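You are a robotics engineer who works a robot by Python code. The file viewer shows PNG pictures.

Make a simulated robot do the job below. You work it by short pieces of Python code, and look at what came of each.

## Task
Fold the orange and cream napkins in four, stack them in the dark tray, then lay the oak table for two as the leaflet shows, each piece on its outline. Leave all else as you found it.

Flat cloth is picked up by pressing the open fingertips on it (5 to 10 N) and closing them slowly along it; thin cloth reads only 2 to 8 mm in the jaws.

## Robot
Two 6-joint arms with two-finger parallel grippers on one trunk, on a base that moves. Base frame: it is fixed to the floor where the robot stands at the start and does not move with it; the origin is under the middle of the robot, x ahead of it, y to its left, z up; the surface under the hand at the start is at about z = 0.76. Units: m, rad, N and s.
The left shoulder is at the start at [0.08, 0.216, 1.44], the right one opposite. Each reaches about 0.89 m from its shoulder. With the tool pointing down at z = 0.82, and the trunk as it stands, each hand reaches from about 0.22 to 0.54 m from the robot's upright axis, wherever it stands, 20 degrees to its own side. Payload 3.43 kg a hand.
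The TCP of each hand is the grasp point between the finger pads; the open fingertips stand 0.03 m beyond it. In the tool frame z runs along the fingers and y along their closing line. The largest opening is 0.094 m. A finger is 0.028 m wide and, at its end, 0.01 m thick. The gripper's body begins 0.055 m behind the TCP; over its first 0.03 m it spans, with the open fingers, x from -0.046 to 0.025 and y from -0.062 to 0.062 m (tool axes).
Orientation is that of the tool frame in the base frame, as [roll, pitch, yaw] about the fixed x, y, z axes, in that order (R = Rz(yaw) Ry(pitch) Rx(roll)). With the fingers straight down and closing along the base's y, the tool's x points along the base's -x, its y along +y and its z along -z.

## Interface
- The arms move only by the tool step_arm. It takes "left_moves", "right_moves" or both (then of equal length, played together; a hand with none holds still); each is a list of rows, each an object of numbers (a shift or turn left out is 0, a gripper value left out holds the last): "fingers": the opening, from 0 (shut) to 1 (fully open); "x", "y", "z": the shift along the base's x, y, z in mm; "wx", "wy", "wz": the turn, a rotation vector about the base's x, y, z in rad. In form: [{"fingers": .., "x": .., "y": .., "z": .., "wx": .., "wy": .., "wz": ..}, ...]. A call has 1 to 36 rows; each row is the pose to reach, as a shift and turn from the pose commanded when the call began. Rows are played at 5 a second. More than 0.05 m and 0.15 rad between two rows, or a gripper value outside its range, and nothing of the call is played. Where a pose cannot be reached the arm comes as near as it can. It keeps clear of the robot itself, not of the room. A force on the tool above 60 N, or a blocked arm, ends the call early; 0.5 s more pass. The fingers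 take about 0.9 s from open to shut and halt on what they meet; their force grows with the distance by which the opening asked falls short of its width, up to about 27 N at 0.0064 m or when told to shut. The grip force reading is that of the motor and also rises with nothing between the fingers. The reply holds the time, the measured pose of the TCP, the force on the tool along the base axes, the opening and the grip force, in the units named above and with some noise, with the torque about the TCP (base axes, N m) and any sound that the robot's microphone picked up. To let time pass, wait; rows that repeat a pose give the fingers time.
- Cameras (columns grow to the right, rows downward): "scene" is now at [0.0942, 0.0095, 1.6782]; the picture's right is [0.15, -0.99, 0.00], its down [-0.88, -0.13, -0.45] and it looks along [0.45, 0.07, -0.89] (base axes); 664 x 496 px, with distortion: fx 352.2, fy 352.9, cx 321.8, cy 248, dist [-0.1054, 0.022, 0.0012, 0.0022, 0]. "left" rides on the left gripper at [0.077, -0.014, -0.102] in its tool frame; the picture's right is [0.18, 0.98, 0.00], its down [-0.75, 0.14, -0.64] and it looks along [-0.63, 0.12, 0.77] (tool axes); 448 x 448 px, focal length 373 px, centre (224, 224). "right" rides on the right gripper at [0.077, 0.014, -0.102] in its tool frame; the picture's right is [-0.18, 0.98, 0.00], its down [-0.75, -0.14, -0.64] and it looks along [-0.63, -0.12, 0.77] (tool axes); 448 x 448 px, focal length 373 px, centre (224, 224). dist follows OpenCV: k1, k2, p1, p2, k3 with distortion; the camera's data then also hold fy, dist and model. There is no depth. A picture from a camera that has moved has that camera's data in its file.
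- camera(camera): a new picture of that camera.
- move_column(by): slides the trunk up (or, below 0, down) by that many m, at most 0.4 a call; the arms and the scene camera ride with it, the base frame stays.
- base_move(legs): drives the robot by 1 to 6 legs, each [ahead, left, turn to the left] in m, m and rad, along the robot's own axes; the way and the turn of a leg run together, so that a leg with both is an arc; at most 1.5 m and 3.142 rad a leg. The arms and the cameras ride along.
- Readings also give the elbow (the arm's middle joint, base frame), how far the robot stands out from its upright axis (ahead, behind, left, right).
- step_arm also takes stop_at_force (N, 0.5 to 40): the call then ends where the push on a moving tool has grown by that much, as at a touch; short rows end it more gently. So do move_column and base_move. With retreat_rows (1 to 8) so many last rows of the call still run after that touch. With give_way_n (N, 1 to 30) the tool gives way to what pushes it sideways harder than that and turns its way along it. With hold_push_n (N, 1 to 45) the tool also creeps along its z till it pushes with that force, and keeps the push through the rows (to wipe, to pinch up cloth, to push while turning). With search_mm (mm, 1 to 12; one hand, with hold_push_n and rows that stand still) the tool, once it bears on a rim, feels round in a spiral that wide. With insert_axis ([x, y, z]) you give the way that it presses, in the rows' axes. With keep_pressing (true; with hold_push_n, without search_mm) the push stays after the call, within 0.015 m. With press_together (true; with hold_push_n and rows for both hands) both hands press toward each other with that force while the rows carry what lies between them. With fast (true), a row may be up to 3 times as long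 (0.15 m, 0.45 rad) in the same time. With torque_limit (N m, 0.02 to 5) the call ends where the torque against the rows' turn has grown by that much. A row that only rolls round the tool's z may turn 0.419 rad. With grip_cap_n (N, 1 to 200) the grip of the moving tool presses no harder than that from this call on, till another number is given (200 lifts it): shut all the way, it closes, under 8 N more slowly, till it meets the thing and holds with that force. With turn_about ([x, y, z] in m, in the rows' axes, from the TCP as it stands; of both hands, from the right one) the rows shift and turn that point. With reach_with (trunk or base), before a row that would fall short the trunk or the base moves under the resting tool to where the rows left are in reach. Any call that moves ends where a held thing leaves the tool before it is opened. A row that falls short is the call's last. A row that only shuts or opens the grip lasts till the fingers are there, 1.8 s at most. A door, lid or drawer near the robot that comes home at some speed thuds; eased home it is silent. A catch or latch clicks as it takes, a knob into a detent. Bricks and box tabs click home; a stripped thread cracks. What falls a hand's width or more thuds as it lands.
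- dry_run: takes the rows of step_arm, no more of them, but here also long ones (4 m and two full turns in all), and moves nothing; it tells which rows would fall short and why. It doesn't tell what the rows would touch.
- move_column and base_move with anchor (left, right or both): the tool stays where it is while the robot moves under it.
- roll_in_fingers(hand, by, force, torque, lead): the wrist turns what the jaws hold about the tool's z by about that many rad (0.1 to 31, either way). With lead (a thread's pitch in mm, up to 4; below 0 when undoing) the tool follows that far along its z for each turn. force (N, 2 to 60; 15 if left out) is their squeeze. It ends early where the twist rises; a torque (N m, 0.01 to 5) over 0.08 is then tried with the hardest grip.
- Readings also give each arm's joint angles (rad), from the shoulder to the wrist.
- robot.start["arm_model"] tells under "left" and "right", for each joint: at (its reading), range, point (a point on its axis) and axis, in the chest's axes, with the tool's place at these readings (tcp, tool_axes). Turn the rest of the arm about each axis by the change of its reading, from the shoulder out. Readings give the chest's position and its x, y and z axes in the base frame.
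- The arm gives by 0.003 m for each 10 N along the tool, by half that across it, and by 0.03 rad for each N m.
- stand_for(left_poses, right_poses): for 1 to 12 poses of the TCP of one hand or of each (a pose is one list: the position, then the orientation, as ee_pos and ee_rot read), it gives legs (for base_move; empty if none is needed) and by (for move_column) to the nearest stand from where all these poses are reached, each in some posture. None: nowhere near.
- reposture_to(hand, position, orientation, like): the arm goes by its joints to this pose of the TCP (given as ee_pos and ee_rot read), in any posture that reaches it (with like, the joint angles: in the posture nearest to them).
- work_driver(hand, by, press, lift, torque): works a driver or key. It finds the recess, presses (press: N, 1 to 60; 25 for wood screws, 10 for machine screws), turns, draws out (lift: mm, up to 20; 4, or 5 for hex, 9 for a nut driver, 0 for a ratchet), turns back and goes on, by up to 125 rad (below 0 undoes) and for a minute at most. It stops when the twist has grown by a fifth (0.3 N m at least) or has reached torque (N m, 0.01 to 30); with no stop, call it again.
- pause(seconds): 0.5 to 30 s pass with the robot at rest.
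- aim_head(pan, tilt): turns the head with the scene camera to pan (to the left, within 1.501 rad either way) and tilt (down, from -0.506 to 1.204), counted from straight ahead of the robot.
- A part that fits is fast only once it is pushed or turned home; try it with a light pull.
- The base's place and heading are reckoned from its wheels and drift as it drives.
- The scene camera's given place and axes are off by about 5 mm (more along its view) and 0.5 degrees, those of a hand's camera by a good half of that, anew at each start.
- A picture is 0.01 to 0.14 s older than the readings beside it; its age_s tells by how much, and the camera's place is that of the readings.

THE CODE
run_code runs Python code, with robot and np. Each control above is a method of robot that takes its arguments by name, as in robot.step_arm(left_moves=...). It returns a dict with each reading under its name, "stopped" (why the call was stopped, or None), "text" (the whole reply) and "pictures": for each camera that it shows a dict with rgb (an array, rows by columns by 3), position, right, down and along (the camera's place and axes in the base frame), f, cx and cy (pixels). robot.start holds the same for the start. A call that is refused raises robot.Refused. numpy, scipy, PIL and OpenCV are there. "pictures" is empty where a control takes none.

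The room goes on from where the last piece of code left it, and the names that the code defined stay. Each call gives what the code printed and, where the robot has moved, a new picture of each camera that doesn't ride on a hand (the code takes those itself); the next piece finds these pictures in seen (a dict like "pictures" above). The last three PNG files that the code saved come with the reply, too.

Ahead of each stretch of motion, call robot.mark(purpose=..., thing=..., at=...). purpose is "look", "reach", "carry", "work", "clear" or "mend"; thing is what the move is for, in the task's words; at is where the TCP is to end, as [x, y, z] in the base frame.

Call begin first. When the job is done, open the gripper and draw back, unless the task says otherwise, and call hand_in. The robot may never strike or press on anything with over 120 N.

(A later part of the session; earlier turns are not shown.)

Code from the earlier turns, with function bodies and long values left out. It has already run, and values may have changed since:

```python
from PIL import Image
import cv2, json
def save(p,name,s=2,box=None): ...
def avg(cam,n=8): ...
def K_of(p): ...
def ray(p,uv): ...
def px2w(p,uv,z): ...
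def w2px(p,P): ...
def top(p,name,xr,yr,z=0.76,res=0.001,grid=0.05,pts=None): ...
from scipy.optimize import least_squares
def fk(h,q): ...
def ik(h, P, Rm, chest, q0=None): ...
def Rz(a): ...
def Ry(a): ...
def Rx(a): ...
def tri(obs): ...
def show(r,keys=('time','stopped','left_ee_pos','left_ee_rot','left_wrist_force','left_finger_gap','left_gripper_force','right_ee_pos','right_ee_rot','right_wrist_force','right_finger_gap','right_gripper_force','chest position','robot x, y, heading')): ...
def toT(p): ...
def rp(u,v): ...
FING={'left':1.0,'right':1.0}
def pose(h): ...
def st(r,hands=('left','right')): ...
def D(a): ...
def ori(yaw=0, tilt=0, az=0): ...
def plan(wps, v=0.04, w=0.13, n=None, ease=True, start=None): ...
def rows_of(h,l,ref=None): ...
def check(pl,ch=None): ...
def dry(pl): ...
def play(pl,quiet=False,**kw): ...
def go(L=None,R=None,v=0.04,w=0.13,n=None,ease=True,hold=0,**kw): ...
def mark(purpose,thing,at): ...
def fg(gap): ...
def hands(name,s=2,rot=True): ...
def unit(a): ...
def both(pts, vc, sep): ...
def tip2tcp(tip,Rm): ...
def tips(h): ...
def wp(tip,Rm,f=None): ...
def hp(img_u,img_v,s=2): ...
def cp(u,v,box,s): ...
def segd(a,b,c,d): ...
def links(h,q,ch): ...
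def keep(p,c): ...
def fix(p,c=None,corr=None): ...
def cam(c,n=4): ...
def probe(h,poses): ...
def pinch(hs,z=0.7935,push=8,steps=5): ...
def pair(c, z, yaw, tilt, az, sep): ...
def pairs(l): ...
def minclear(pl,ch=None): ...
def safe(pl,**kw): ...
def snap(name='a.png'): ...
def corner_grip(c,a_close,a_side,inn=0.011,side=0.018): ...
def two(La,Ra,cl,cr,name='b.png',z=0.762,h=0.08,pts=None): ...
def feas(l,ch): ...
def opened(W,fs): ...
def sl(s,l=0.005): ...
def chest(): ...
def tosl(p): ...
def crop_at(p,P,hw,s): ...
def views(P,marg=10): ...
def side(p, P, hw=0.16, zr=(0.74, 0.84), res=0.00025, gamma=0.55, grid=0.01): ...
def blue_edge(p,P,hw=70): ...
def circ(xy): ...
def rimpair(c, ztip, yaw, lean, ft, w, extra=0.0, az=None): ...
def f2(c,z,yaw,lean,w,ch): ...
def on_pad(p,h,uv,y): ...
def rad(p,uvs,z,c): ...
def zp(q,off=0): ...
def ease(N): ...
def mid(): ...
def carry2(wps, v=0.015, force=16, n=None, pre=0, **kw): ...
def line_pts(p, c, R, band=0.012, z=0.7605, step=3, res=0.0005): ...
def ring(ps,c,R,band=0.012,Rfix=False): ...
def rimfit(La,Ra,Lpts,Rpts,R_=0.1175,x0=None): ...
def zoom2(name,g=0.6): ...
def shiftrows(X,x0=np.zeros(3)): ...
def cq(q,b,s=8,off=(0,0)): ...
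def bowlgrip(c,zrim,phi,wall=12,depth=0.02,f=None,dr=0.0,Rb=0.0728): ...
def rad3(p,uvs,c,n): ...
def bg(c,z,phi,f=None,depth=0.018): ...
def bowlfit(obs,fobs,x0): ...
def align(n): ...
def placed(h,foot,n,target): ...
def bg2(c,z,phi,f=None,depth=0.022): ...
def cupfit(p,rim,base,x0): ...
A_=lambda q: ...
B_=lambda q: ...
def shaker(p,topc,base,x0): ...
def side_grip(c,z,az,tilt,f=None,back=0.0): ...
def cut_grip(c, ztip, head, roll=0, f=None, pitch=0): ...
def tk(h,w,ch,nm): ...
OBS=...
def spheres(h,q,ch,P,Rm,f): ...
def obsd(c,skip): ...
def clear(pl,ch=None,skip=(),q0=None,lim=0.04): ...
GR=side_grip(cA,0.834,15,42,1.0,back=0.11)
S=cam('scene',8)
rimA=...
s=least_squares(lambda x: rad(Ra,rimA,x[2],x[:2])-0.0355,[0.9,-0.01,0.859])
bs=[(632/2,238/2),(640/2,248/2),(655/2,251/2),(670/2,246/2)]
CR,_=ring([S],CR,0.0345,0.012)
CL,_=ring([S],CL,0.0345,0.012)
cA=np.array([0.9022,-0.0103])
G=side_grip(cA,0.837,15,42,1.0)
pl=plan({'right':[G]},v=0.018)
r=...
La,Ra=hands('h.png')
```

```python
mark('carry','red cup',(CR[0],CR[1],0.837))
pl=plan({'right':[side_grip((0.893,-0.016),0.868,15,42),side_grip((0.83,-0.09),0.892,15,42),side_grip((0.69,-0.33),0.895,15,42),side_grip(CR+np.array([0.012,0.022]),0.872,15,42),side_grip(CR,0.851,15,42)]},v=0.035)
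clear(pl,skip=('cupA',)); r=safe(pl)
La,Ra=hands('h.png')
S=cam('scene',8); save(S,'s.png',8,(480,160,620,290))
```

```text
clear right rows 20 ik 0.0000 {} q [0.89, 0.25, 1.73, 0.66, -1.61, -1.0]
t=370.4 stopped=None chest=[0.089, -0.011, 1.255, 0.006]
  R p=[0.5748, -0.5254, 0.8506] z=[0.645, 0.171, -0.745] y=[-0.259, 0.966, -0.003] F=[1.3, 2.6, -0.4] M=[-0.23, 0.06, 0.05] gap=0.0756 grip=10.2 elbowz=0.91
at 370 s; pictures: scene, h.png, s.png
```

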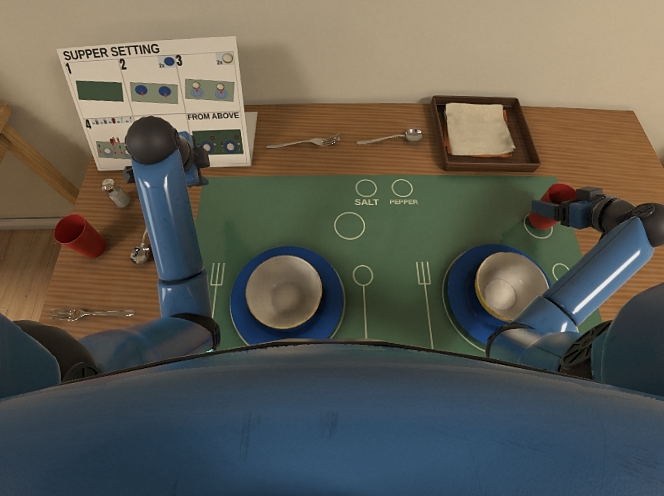

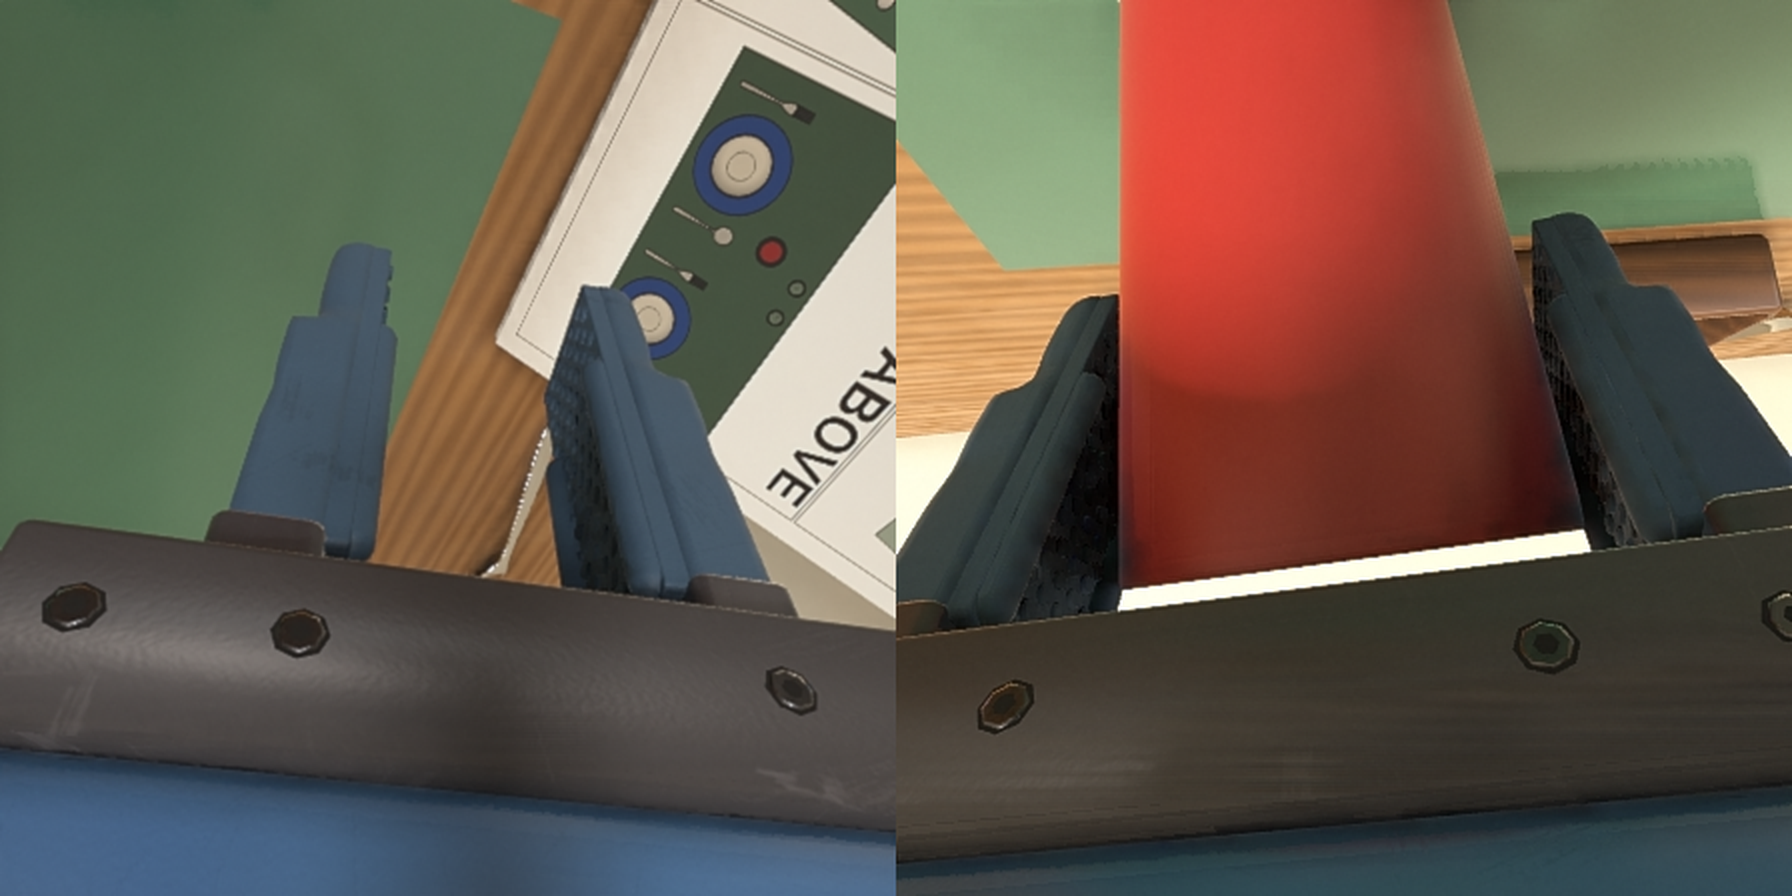

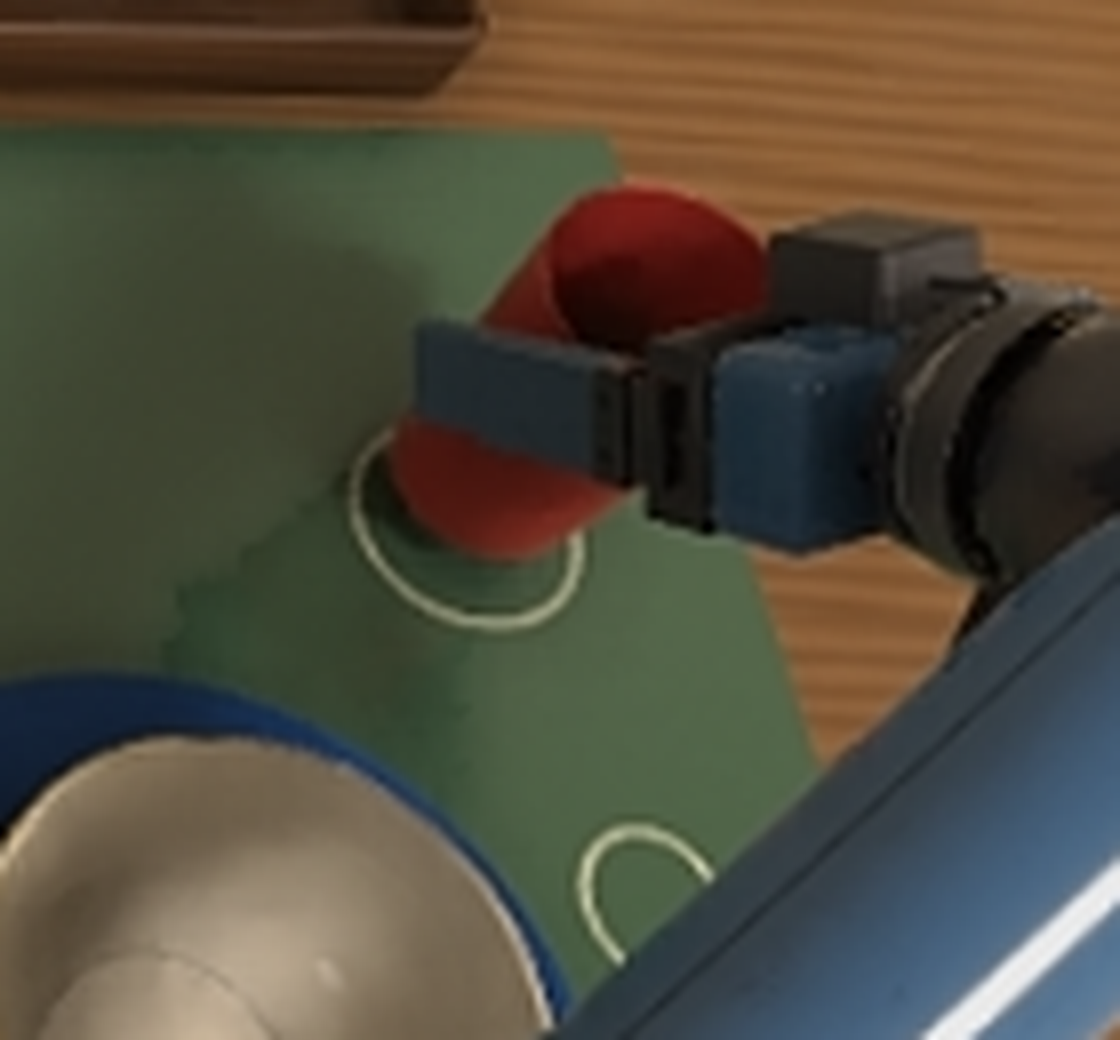

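```python
bs=[cq(q,(480,160)) for q in [(392,460),(410,515),(455,550),(510,560),(550,548)]]
cb=least_squares(lambda x: rad(S,bs,0.7745,x)-0.029,CR).x; print(cb,CR)
SE=S; save(S,'s.png',9,(258,118,438,165))
Image.fromarray(top(S,None,(0.76,0.89),(-0.30,0.18),0.767,0.0003,0.02)).save('t.png')
```

```text
[ 0.58268191 -0.52451238] [ 0.57473188 -0.52551953]
at 370 s; pictures: s.png, t.png
```

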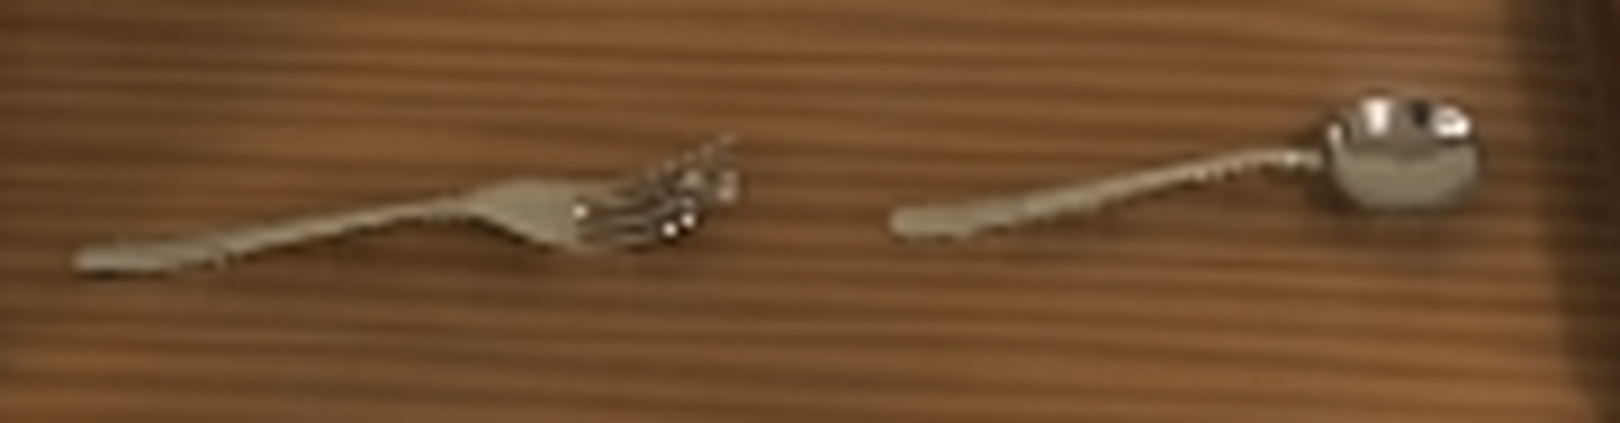

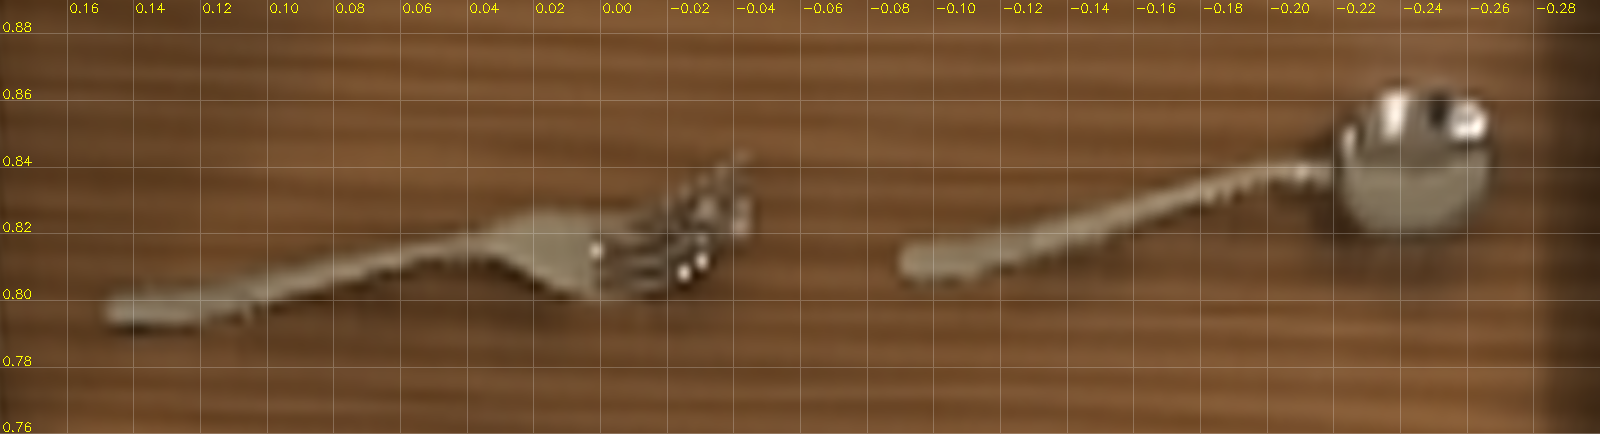

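```python
W=side_grip(CR+np.array([-0.007,-0.001]),0.8365,15,42)
mark('carry','red cup',W[0])
r=go(R=[(W[0]+np.array([0.001,0,0.006]),W[1],None),W],v=0.005)
p,Rm=pose('right')
mark('clear','red cup',p-Rm[:,2]*0.085)
r=robot.step_arm(right_moves=[{'fingers':1.0}],grip_cap_n=200); FING['right']=1.0; st(r,('right',))
OBS['cupA']=(CR[0],CR[1],0.038,0.861)
FA=dict(end=np.array([0.800,0.148]),head=-84.0); SA=dict(end=np.array([0.815,-0.090]),head=-82.8)
gF=FA['end']+unit(FA['head'])[:2]*0.088; gS=SA['end']+unit(SA['head'])[:2]*0.095
HF=cut_grip(gF,0.80,FA['head'],8,fg(0.032)); HS=cut_grip(gS,0.80,SA['head'],8,fg(0.032))
pL,RL=pose('left')
r=go(R=[(p-Rm[:,2]*0.085,Rm,None)],v=0.022,ease=False)
mark('reach','fork and spoon at the back',HS[0])
pl=plan({'right':[wp((0.60,-0.43,0.90),ori(-8,38,12),0.8),wp((0.76,-0.24,0.86),ori(-62,18,8),fg(0.04)),HS],
         'left':[wp((0.645,0.17,0.875),ori(-81,23,5),None),wp((0.72,0.062,0.845),ori(-83,15,5),None),HF]},v=0.04)
clear(pl); r=safe(pl)
La,Ra=hands('h.png')
S=cam('scene',8); save(S,'s.png',8,(480,160,620,290))
```

```text
t=371.7 stopped=None chest=[0.089, -0.011, 1.255, 0.006]
  R p=[0.5676, -0.5269, 0.837] z=[0.646, 0.169, -0.744] y=[-0.258, 0.966, -0.004] F=[1.5, 1.2, 1.2] M=[-0.21, 0.25, 0.24] gap=0.0756 grip=10.0 elbowz=0.91
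t=372.4 stopped=None chest=[0.089, -0.011, 1.255, 0.006]
  R p=[0.5677, -0.5269, 0.8366] z=[0.645, 0.171, -0.745] y=[-0.259, 0.966, -0.003] F=[1.2, 1.0, 1.0] M=[-0.2, 0.27, 0.25] gap=0.0936 grip=0.0 elbowz=0.91
t=373.7 stopped=None chest=[0.089, -0.011, 1.255, 0.006]
  R p=[0.5128, -0.5409, 0.9001] z=[0.646, 0.169, -0.744] y=[-0.258, 0.966, -0.004] F=[1.3, 2.0, -2.3] M=[-0.11, 0.03, -0.02] gap=0.0936 grip=0.1 elbowz=0.91
clear right rows 15 ik 0.0000 {('finger', 'cupA'): (0.019, 1)} q [-0.06, 0.9, 0.7, 0.01, -1.46, 1.51]
clear left rows 15 ik 0.0000 {('upper', 'bowlL'): (0.036, 6), ('cam', 'leaflet'): (0.018, 14)} q [-0.24, 0.91, 0.69, -0.05, -1.47, -1.23]
  arm-arm min 0.082
t=377.3 stopped=None chest=[0.089, -0.011, 1.255, 0.006]
  R p=[0.8228, -0.1848, 0.8301] z=[0.14, 0.017, -0.99] y=[0.983, 0.12, 0.141] F=[0.9, 0.9, -0.3] M=[-0.06, 0.13, -0.1] gap=0.0326 grip=0.0 elbowz=1.06
  L p=[0.8046, 0.0601, 0.8298] z=[0.137, 0.01, -0.991] y=[0.985, 0.104, 0.137] F=[-0.4, 0.4, 2.1] M=[-0.36, 0.08, 0.14] gap=0.0325 grip=0.0 elbowz=1.06
at 377 s; pictures: scene, h.png, s.png
```

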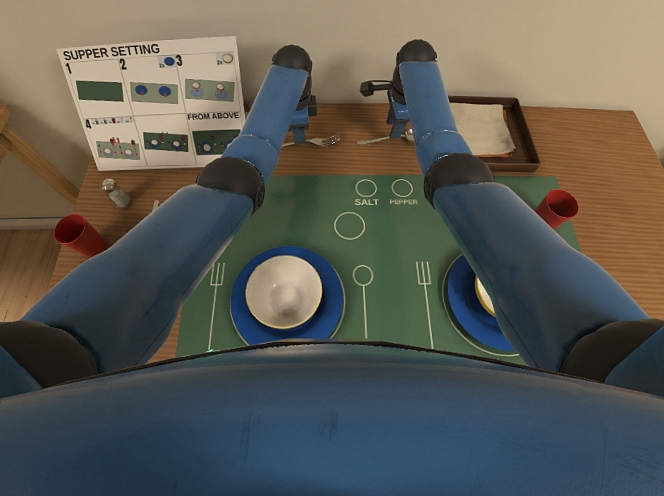

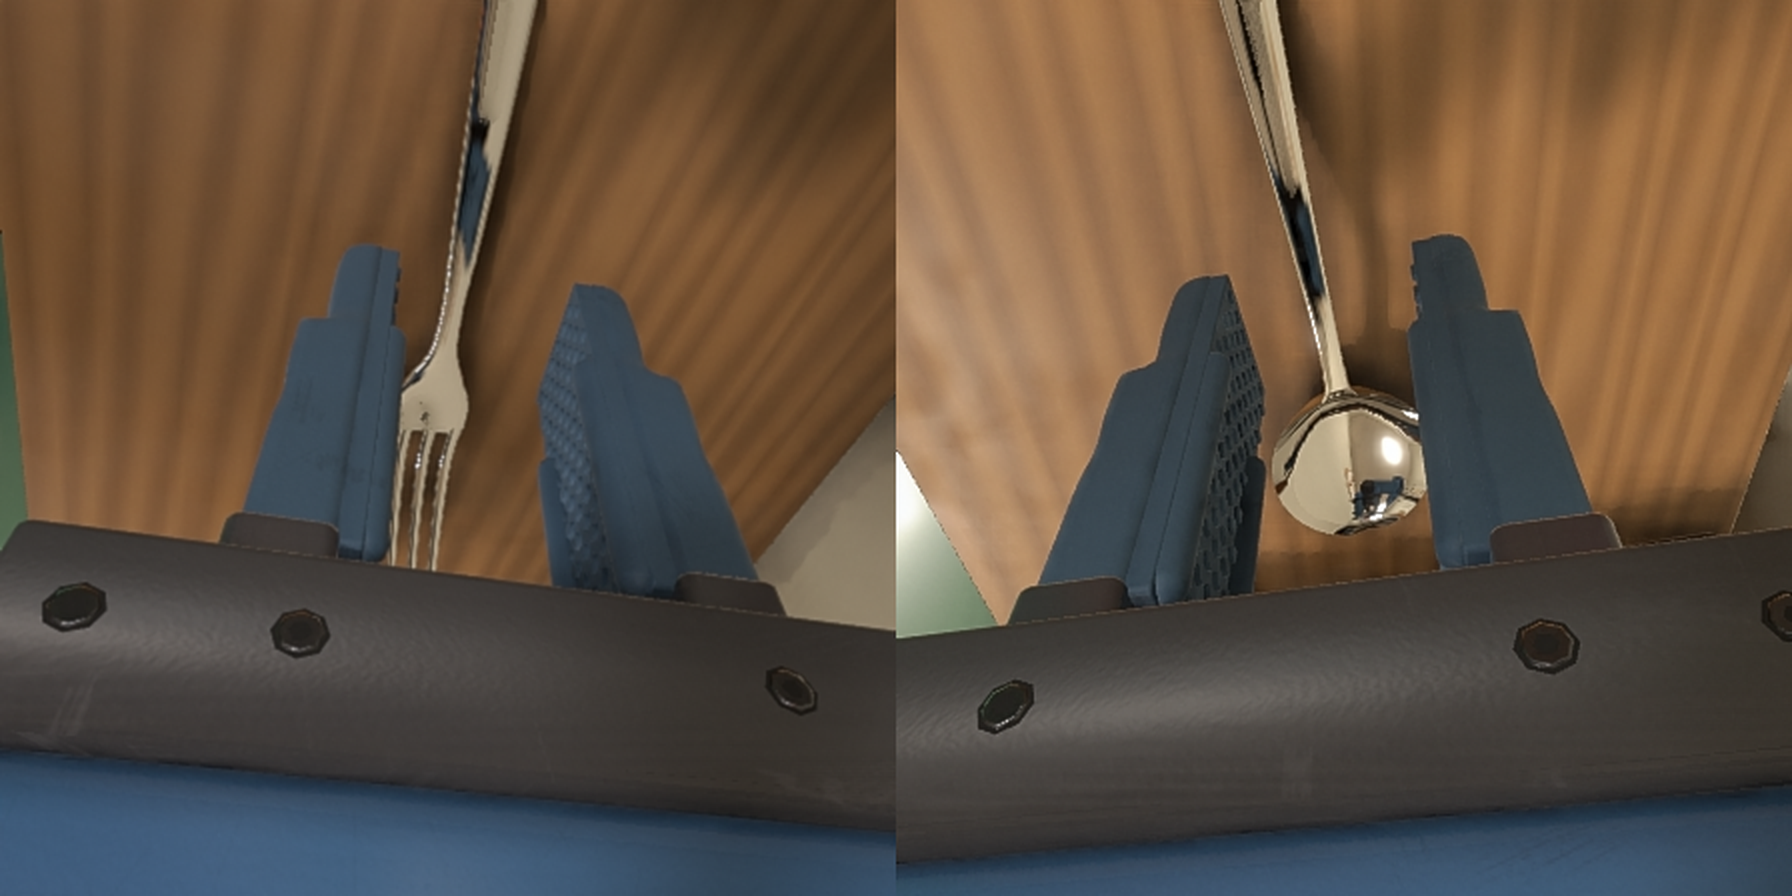

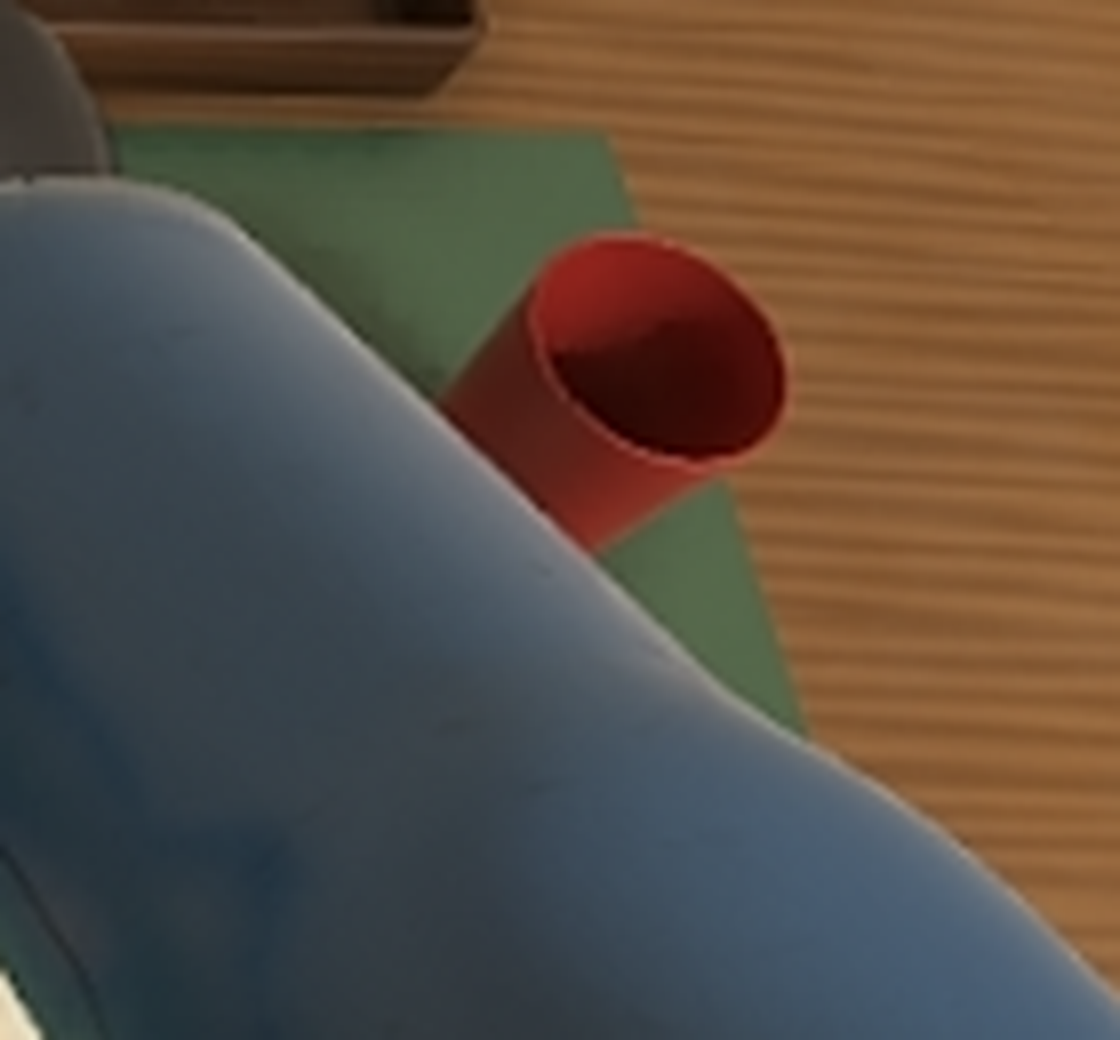

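```python
def curve3(ph,hpts,ps,spts):
    sp=np.array(spts); out=[]
    def dist(uv):
        a,b=sp[:-1],sp[1:]; t=np.clip(((uv-a)*(b-a)).sum(1)/((b-a)**2).sum(1),0,1); return np.linalg.norm(a+(b-a)*t[:,None]-uv,axis=1).min()
    for q in hpts:
        zs=np.arange(0.755,0.80,0.0005); P=np.array([px2w(ph,q,z) for z in zs]); d=[dist(x) for x in w2px(ps,P)]; out.append(P[int(np.argmin(d))])
    return np.array(out)
E_=lambda q:cq(q,(258,118),9)
Fk=curve3(La,[hp(*q) for q in [(510,3),(497,90),(479,180),(461,270),(449,340),(440,380),(430,420)]],SE,[E_(q) for q in [(80,260),(150,262),(220,250),(300,232),(380,215),(440,206),(480,205),(530,208),(580,216)]])
Sp=curve3(Ra,[hp(*q) for q in [(1250,3),(1268,90),(1290,180),(1312,280),(1328,350),(1336,390)]],SE,[E_(q) for q in [(895,220),(950,224),(1020,212),(1100,192),(1180,172),(1240,158),(1290,157),(1320,160)]])
for nm,C,U in (('fork',Fk,FA),('spoon',Sp,SA)):
    print(nm,np.round(C,4).tolist()); k=np.polyfit(C[:,1],C[:,0],1); print(' head',np.degrees(np.arctan2(-k[0],-1)),'u at end',np.polyval(k,U['end'][1])); U['k']=k
print('spoon tip',tri([(Ra,hp(1360,533)),(SE,E_((1480,155)))]))
rs=[cq(q,(480,160)) for q in [(620,234),(555,262),(531,320),(565,395),(630,447),(700,464),(765,440),(789,378),(755,300),(690,250)]]
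print('cup rim',circ(px2w(S,np.array(rs),0.860)[:,:2]),CR)
```

```text
fork [[0.8088, 0.1113, 0.756], [0.8111, 0.0954, 0.7585], [0.8122, 0.0772, 0.763], [0.8135, 0.0569, 0.7675], [0.8164, 0.0372, 0.7675], [0.8187, 0.0226, 0.7645], [0.8225, 0.0025, 0.7565]]
 head 173.29780726472615 u at end 0.8041023131689882
spoon [[0.8198, -0.1317, 0.764], [0.8212, -0.1467, 0.7685], [0.8234, -0.1641, 0.7725], [0.8257, -0.1852, 0.778], [0.8278, -0.2035, 0.779], [0.829, -0.2165, 0.7775]]
 head 173.63910099440986 u at end 0.8150594276561306
spoon tip (array([ 0.83135724, -0.26437777,  0.77982211]), [array([-1.7, -2.3]), array([ 0.4, -0.5])])
cup rim (array([ 0.5761667 , -0.52641438,  0.03663636]), np.float64(0.00023497935994479593)) [ 0.57473188 -0.52551953]
at 377 s; pictures: none, as the robot has not moved
```

```python
gF=np.array([0.8105,0.0605]); gS=np.array([0.8243,-0.1843]); FA['head']=-83.6; SA['head']=-83.4
GF=cut_grip(gF,0.765,FA['head'],8,fg(0.024)); GS=cut_grip(gS,0.767,SA['head'],8,fg(0.024))
mark('reach','fork and spoon at the back',GS[0])
pl=plan({'left':[GF],'right':[GS]},v=0.01); clear(pl); r=safe(pl)
r=robot.step_arm(left_moves=[{'fingers':0.0}],right_moves=[{'fingers':0.0}],grip_cap_n=200); FING['left']=FING['right']=0; st(r)
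La,Ra=hands('h.png')
```

```text
clear left rows 5 ik 0.0000 {('cam', 'leaflet'): (0.011, 4)} q [-0.24, 0.97, 0.46, -0.05, -1.3, -1.21]
clear right rows 5 ik 0.0000 {} q [-0.06, 0.92, 0.57, 0.01, -1.35, 1.52]
  arm-arm min 0.082
t=379.0 stopped=None chest=[0.089, -0.011, 1.255, 0.006]
  L p=[0.8066, 0.06, 0.7942] z=[0.136, 0.022, -0.991] y=[0.984, 0.11, 0.137] F=[-0.1, -0.8, 2.8] M=[-0.01, 0.04, 0.15] gap=0.0245 grip=0.1 elbowz=1.08
  R p=[0.8201, -0.185, 0.7963] z=[0.138, 0.019, -0.99] y=[0.983, 0.119, 0.139] F=[1.3, 0.5, 0.3] M=[0.03, 0.34, 0.04] gap=0.0246 grip=0.0 elbowz=1.06
t=379.9 stopped=None chest=[0.089, -0.011, 1.255, 0.006]
  L p=[0.8072, 0.06, 0.7948] z=[0.134, 0.022, -0.991] y=[0.984, 0.112, 0.135] F=[-0.9, -0.9, 3.4] M=[-0.03, -0.02, 0.12] gap=0.0070 grip=27.4 elbowz=1.08
  R p=[0.8203, -0.1851, 0.7962] z=[0.136, 0.019, -0.991] y=[0.983, 0.119, 0.137] F=[1.2, 0.5, -0.1] M=[-0.02, 0.33, 0.07] gap=0.0060 grip=27.2 elbowz=1.06
at 380 s; pictures: scene, h.png
```

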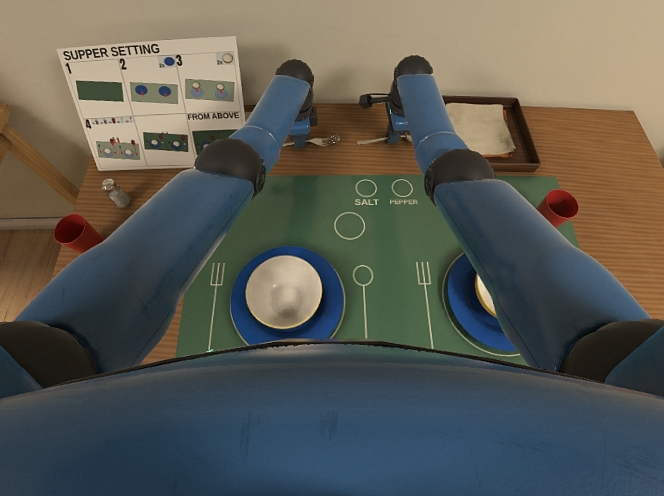

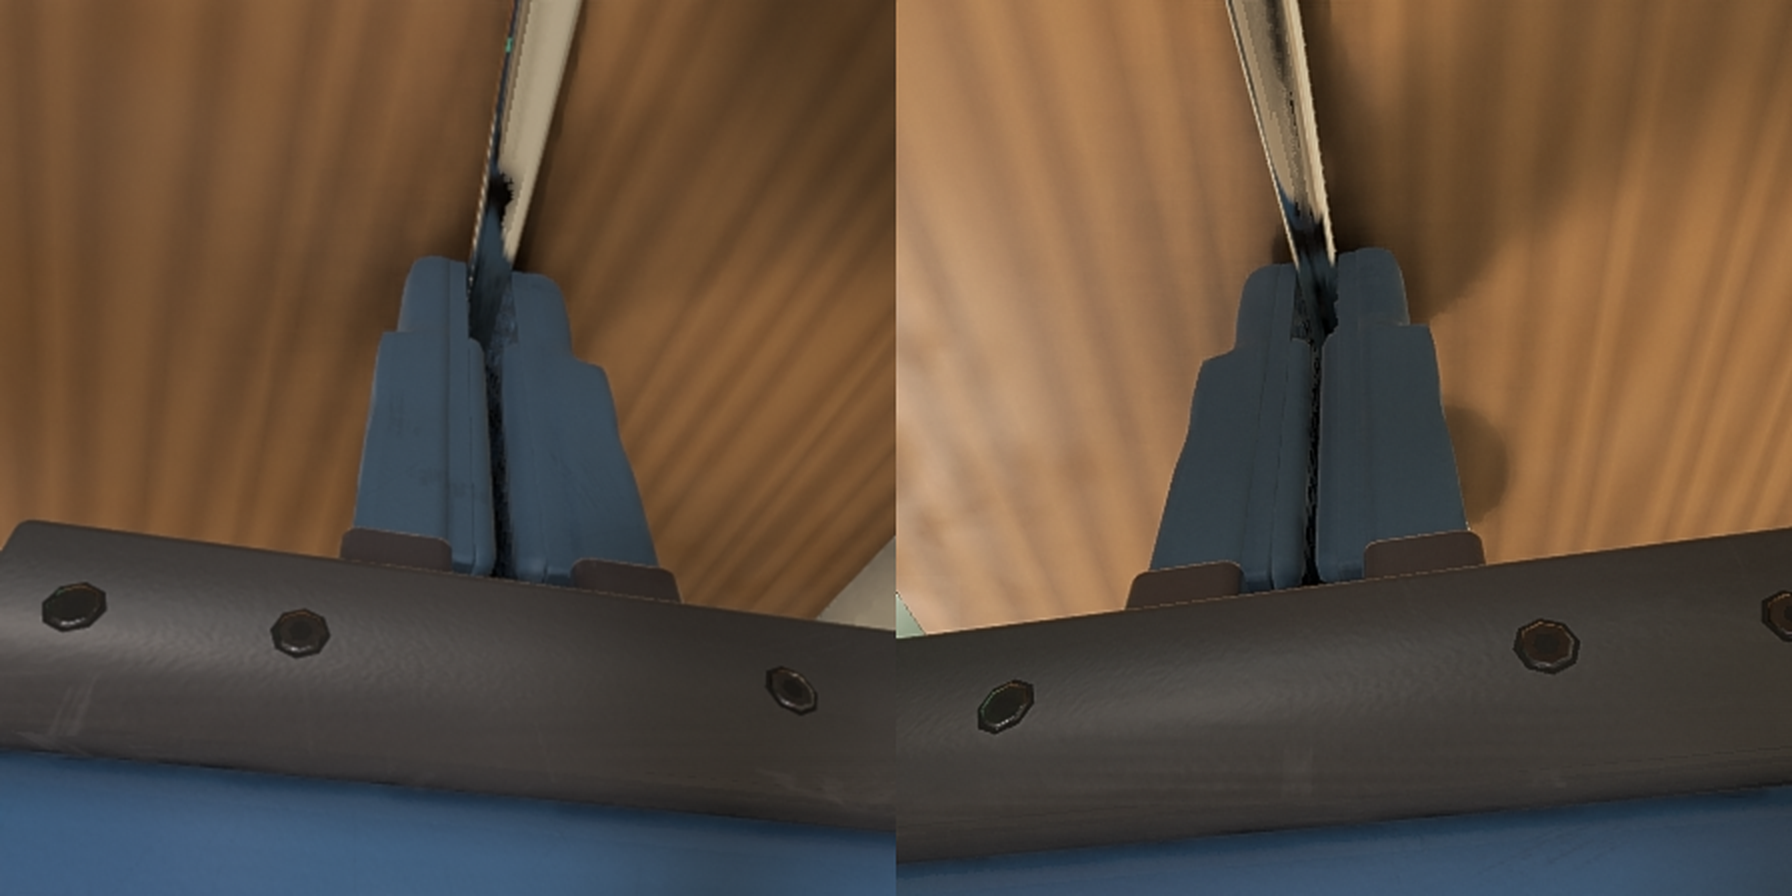

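```python
mark('carry','fork and spoon',(0.73,-0.245,0.906))
r=robot.move_column(by=0.11); st(r)
La,Ra=hands('h.png')
if min(r['left_finger_gap'],r['right_finger_gap'])>0.003 and not r['stopped']:
    r=robot.base_move(legs=[[-0.089,-0.058,0.0]]); st(r)
S=cam('scene',8); SF=S; save(S,'s.png',2)
```

```text
t=381.9 stopped=None chest=[0.089, -0.011, 1.364, 0.006]
  L p=[0.8071, 0.0602, 0.9039] z=[0.135, 0.022, -0.991] y=[0.985, 0.11, 0.136] F=[-0.9, -0.8, 1.6] M=[-0.17, -0.23, 0.16] gap=0.0070 grip=27.2 elbowz=1.19
  R p=[0.8199, -0.1851, 0.906] z=[0.136, 0.019, -0.991] y=[0.983, 0.119, 0.137] F=[2.1, 1.3, -2.1] M=[0.07, 0.2, -0.07] gap=0.0060 grip=26.7 elbowz=1.17
t=383.7 stopped=None chest=[0.001, -0.071, 1.364, 0.008]
  L p=[0.719, 0.0021, 0.9047] z=[0.14, 0.02, -0.99] y=[0.983, 0.114, 0.141] F=[-2.0, -0.8, 1.8] M=[-0.16, -0.31, -0.01] gap=0.0070 grip=26.9 elbowz=1.19
  R p=[0.7329, -0.2429, 0.9065] z=[0.142, 0.016, -0.99] y=[0.982, 0.122, 0.143] F=[1.3, 1.9, -2.1] M=[-0.01, 0.21, 0.04] gap=0.0060 grip=26.8 elbowz=1.17
at 384 s; pictures: scene, h.png, s.png
```

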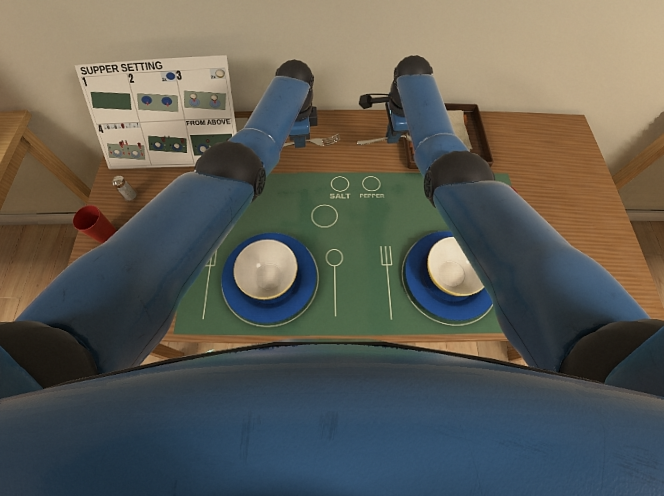

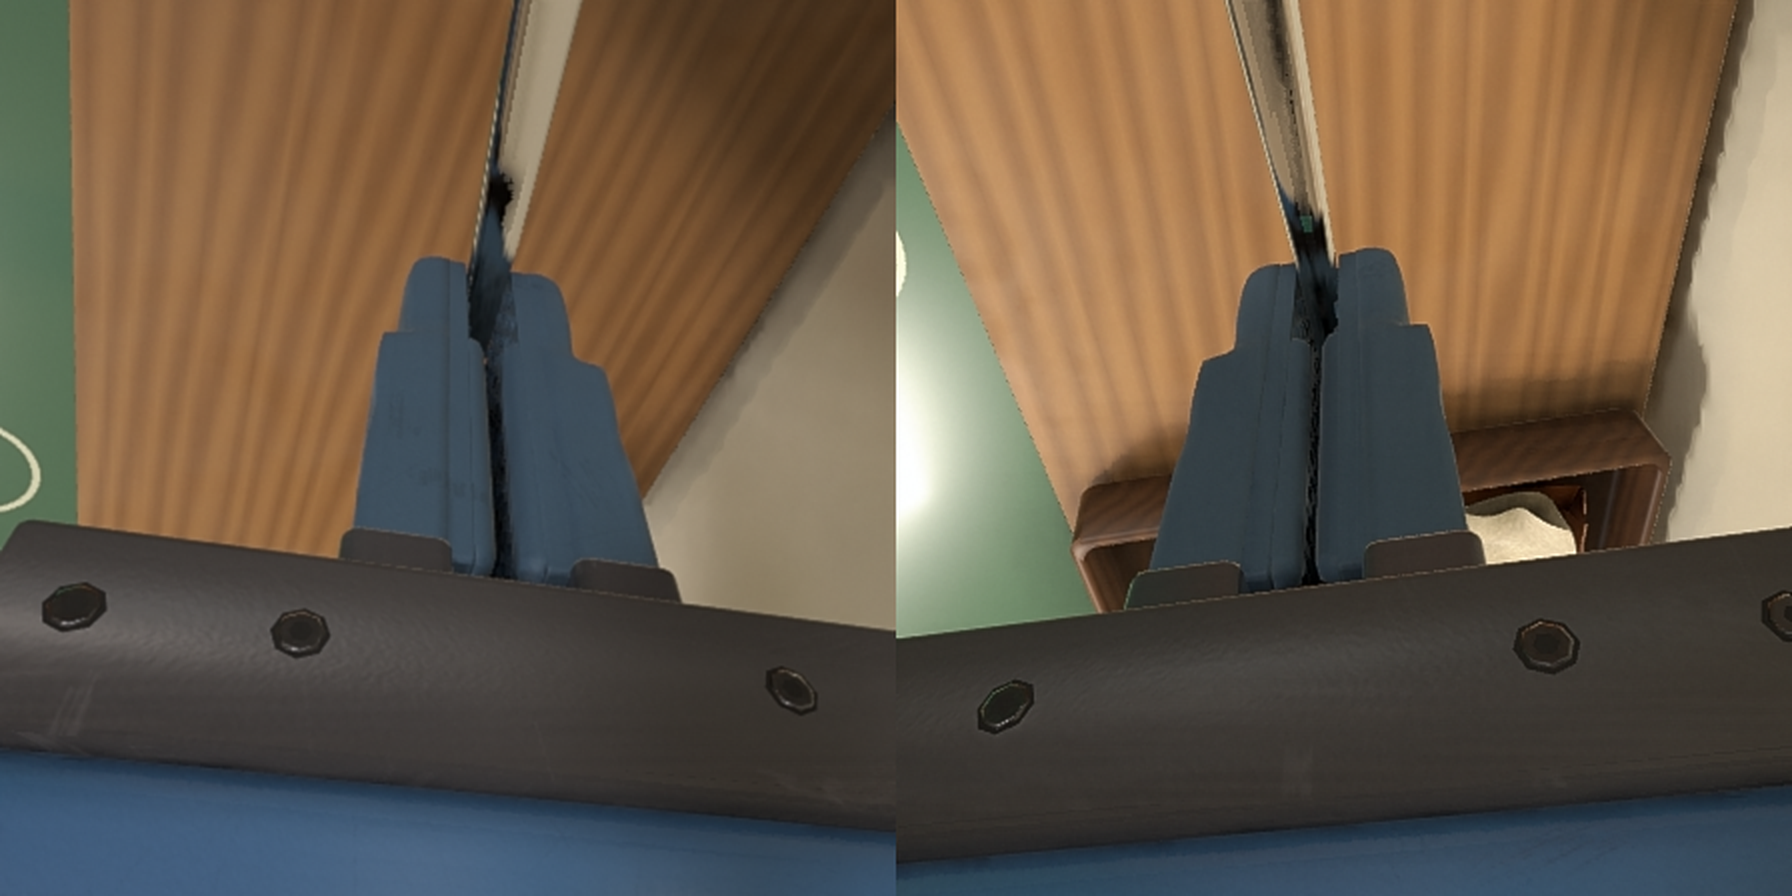

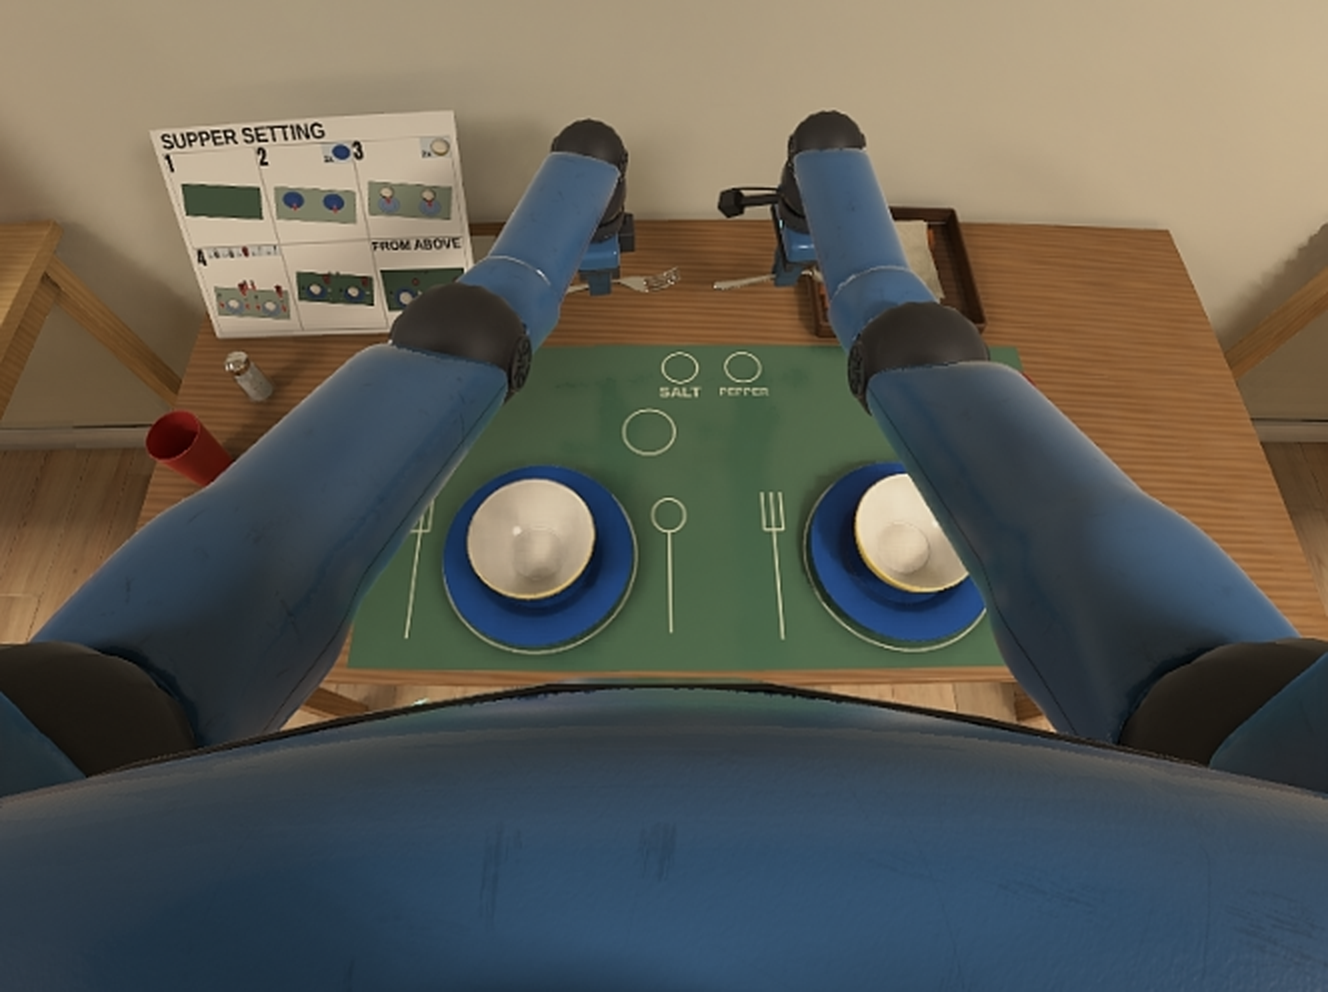

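```python
CL,_=ring([S],CL,0.0345,0.012); CS,_=ring([S],(0.671,-0.108),0.0245,0.01); CP,_=ring([S],(0.673,-0.1975),0.0245,0.01); c_sp,_=ring([S],(0.444,-0.091),0.022,0.009)
def straight(p,a,b,band=0.01,z=0.7605):
    a,b=np.array(a),np.array(b); d=(b-a)/np.linalg.norm(b-a); n_=np.array([-d[1],d[0]]); im=p['rgb'][...,0].astype(np.float32); offs=np.arange(-band,band,0.0004); out=[]
    for t in np.linspace(0,1,25):
        P=a+(b-a)*t+offs[:,None]*n_; uv=w2px(p,np.c_[P,np.full(len(P),z)]).astype(np.float32)
        if uv.min()<1 or uv[:,0].max()>im.shape[1]-2 or uv[:,1].max()>im.shape[0]-2: continue
        g=cv2.remap(im,uv[None,:,0],uv[None,:,1],cv2.INTER_LINEAR)[0]; lo=max(g[0],g[-1])
        if g.max()<lo+20: continue
        w=np.clip(g-(g.max()+lo)/2,0,None); out.append((w[:,None]*P).sum(0)/w.sum())
    out=np.array(out); k=np.polyfit(out[:,0],out[:,1],1); print('line n',len(out),'dir %.2f'%np.degrees(k[0]),'v at u=0.37: %.4f'%np.polyval(k,0.37)); return k
kLF=straight(S,(0.29,0.23),(0.40,0.231)); kLS=straight(S,(0.30,-0.092),(0.41,-0.091)); kRF=straight(S,(0.295,-0.226),(0.41,-0.225))
print('ends',np.round(px2w(S,np.array([(407/2,638/2),(671/2,633/2),(782/2,639/2),(771/2,492/2)]),0.7605),4))
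top(S,'t.png',(0.22,0.72),(-0.40,0.32),0.7605,0.0005)
```

```text
ring [ 0.568  -0.0636] R 0.0344 n 120 res 0.0002
ring [ 0.6731 -0.1071] R 0.0246 n 118 res 0.0002
ring [ 0.675 -0.197] R 0.0246 n 120 res 0.0003
ring [ 0.4451 -0.0897] R 0.0216 n 119 res 0.0006
line n 25 dir 0.65 v at u=0.37: 0.2318
line n 25 dir 0.88 v at u=0.37: -0.0907
line n 25 dir 0.92 v at u=0.37: -0.2254
ends [[ 0.2788  0.2286  0.7605]
 [ 0.2898 -0.0929  0.7605]
 [ 0.2832 -0.2267  0.7605]
 [ 0.4775 -0.2256  0.7605]]
at 384 s; pictures: t.png
```

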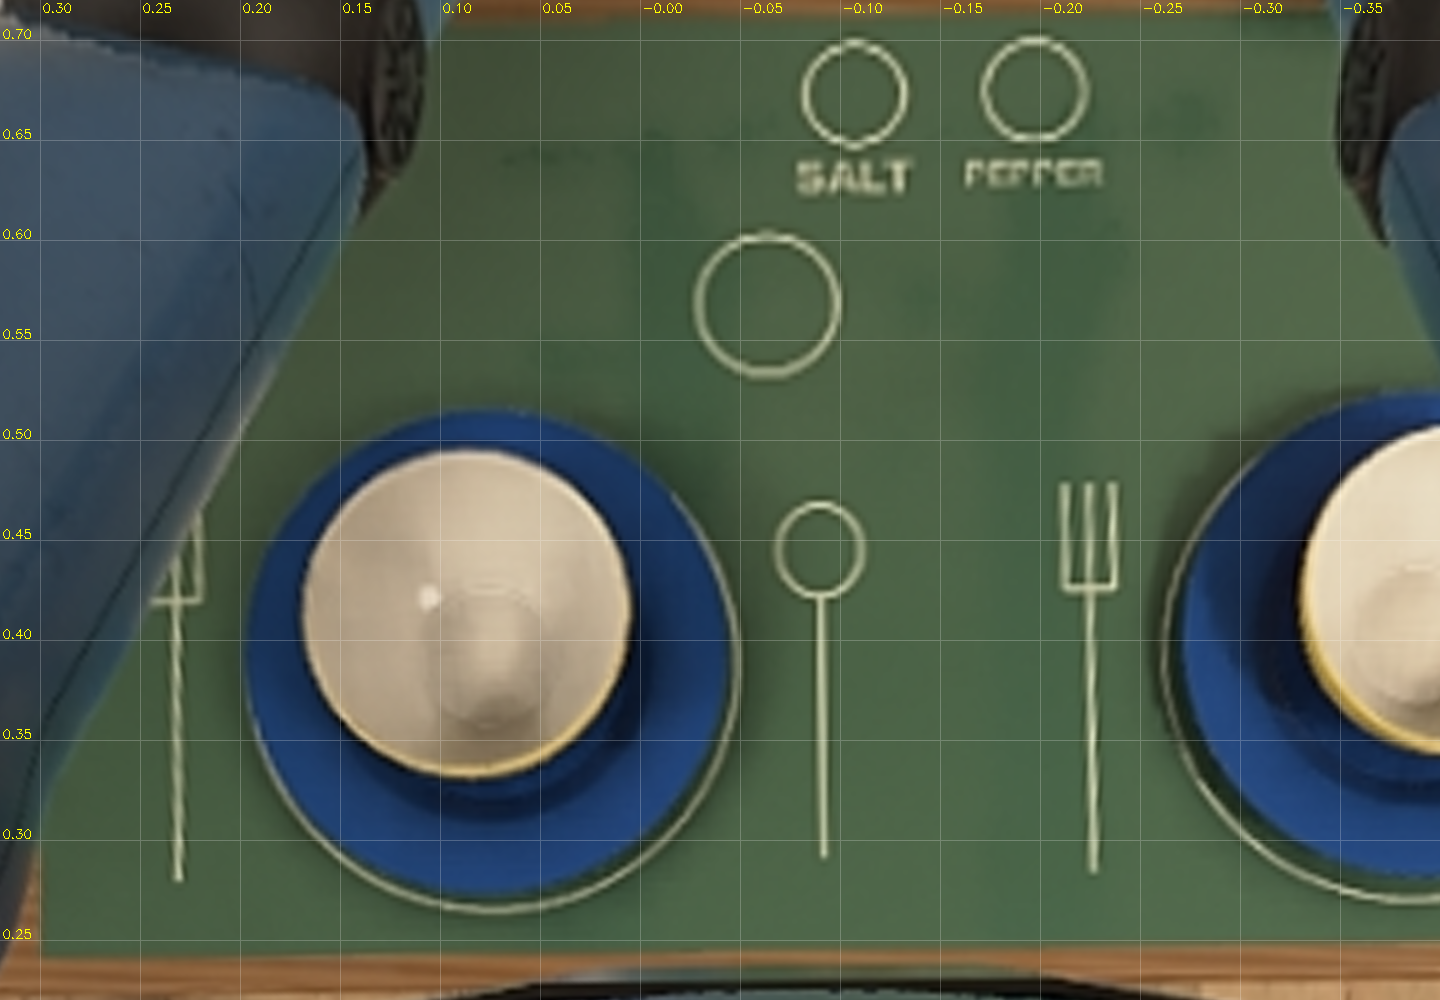

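```python
HELD={}
_sph=spheres
def spheres(h,q,ch,P,Rm,f):
    return _sph(h,q,ch,P,Rm,f)+[(P+Rm@np.array(c),r_,'held') for c,r_ in HELD.get(h,[])]
def cutsph(back,fwd): return [((x,0,0.026),0.007) for x in np.linspace(back,-fwd+0.06,6)]+[((-fwd+0.022,0,0.02),0.022)]
HELD={'left':cutsph(0.088,0.105),'right':cutsph(0.095,0.082)}
TF=np.array([0.367,0.2318]); TS=np.array([0.392,-0.5522])
mark('carry','fork and spoon',(TS[0],TS[1],0.797))
pl=plan({'left':[cut_grip((0.61,0.11),0.86,-52,7),cut_grip((0.50,0.215),0.83,-16,6),cut_grip((0.40,0.238),0.80,-1,5),cut_grip(TF,0.783,0.8,4)],
         'right':[cut_grip((0.60,-0.33),0.875,-60,5),cut_grip((0.475,-0.45),0.862,-40,2),cut_grip((0.40,-0.548),0.835,-8,2),cut_grip(TS,0.785,0.8,4)]},v=0.035)
clear(pl)
```

```text
clear left rows 17 ik 0.0000 {('body', 'bowlL'): (0.035, 16), ('finger', 'plateL'): (0.031, 16), ('held', 'plateL'): (0.034, 16)} q [0.23, -0.16, 1.9, -0.07, -1.72, -0.23]
clear right rows 17 ik 0.0000 {('held', 'bowlR'): (0.017, 11), ('held', 'cupA'): (0.008, 9), ('finger', 'bowlR'): (0.03, 10), ('held', 'plateR'): (0.039, 16)} q [0.75, 0.18, 1.53, 0.05, -1.75, -0.75]
  arm-arm min 0.055
at 384 s; pictures: none, as the robot has not moved
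```

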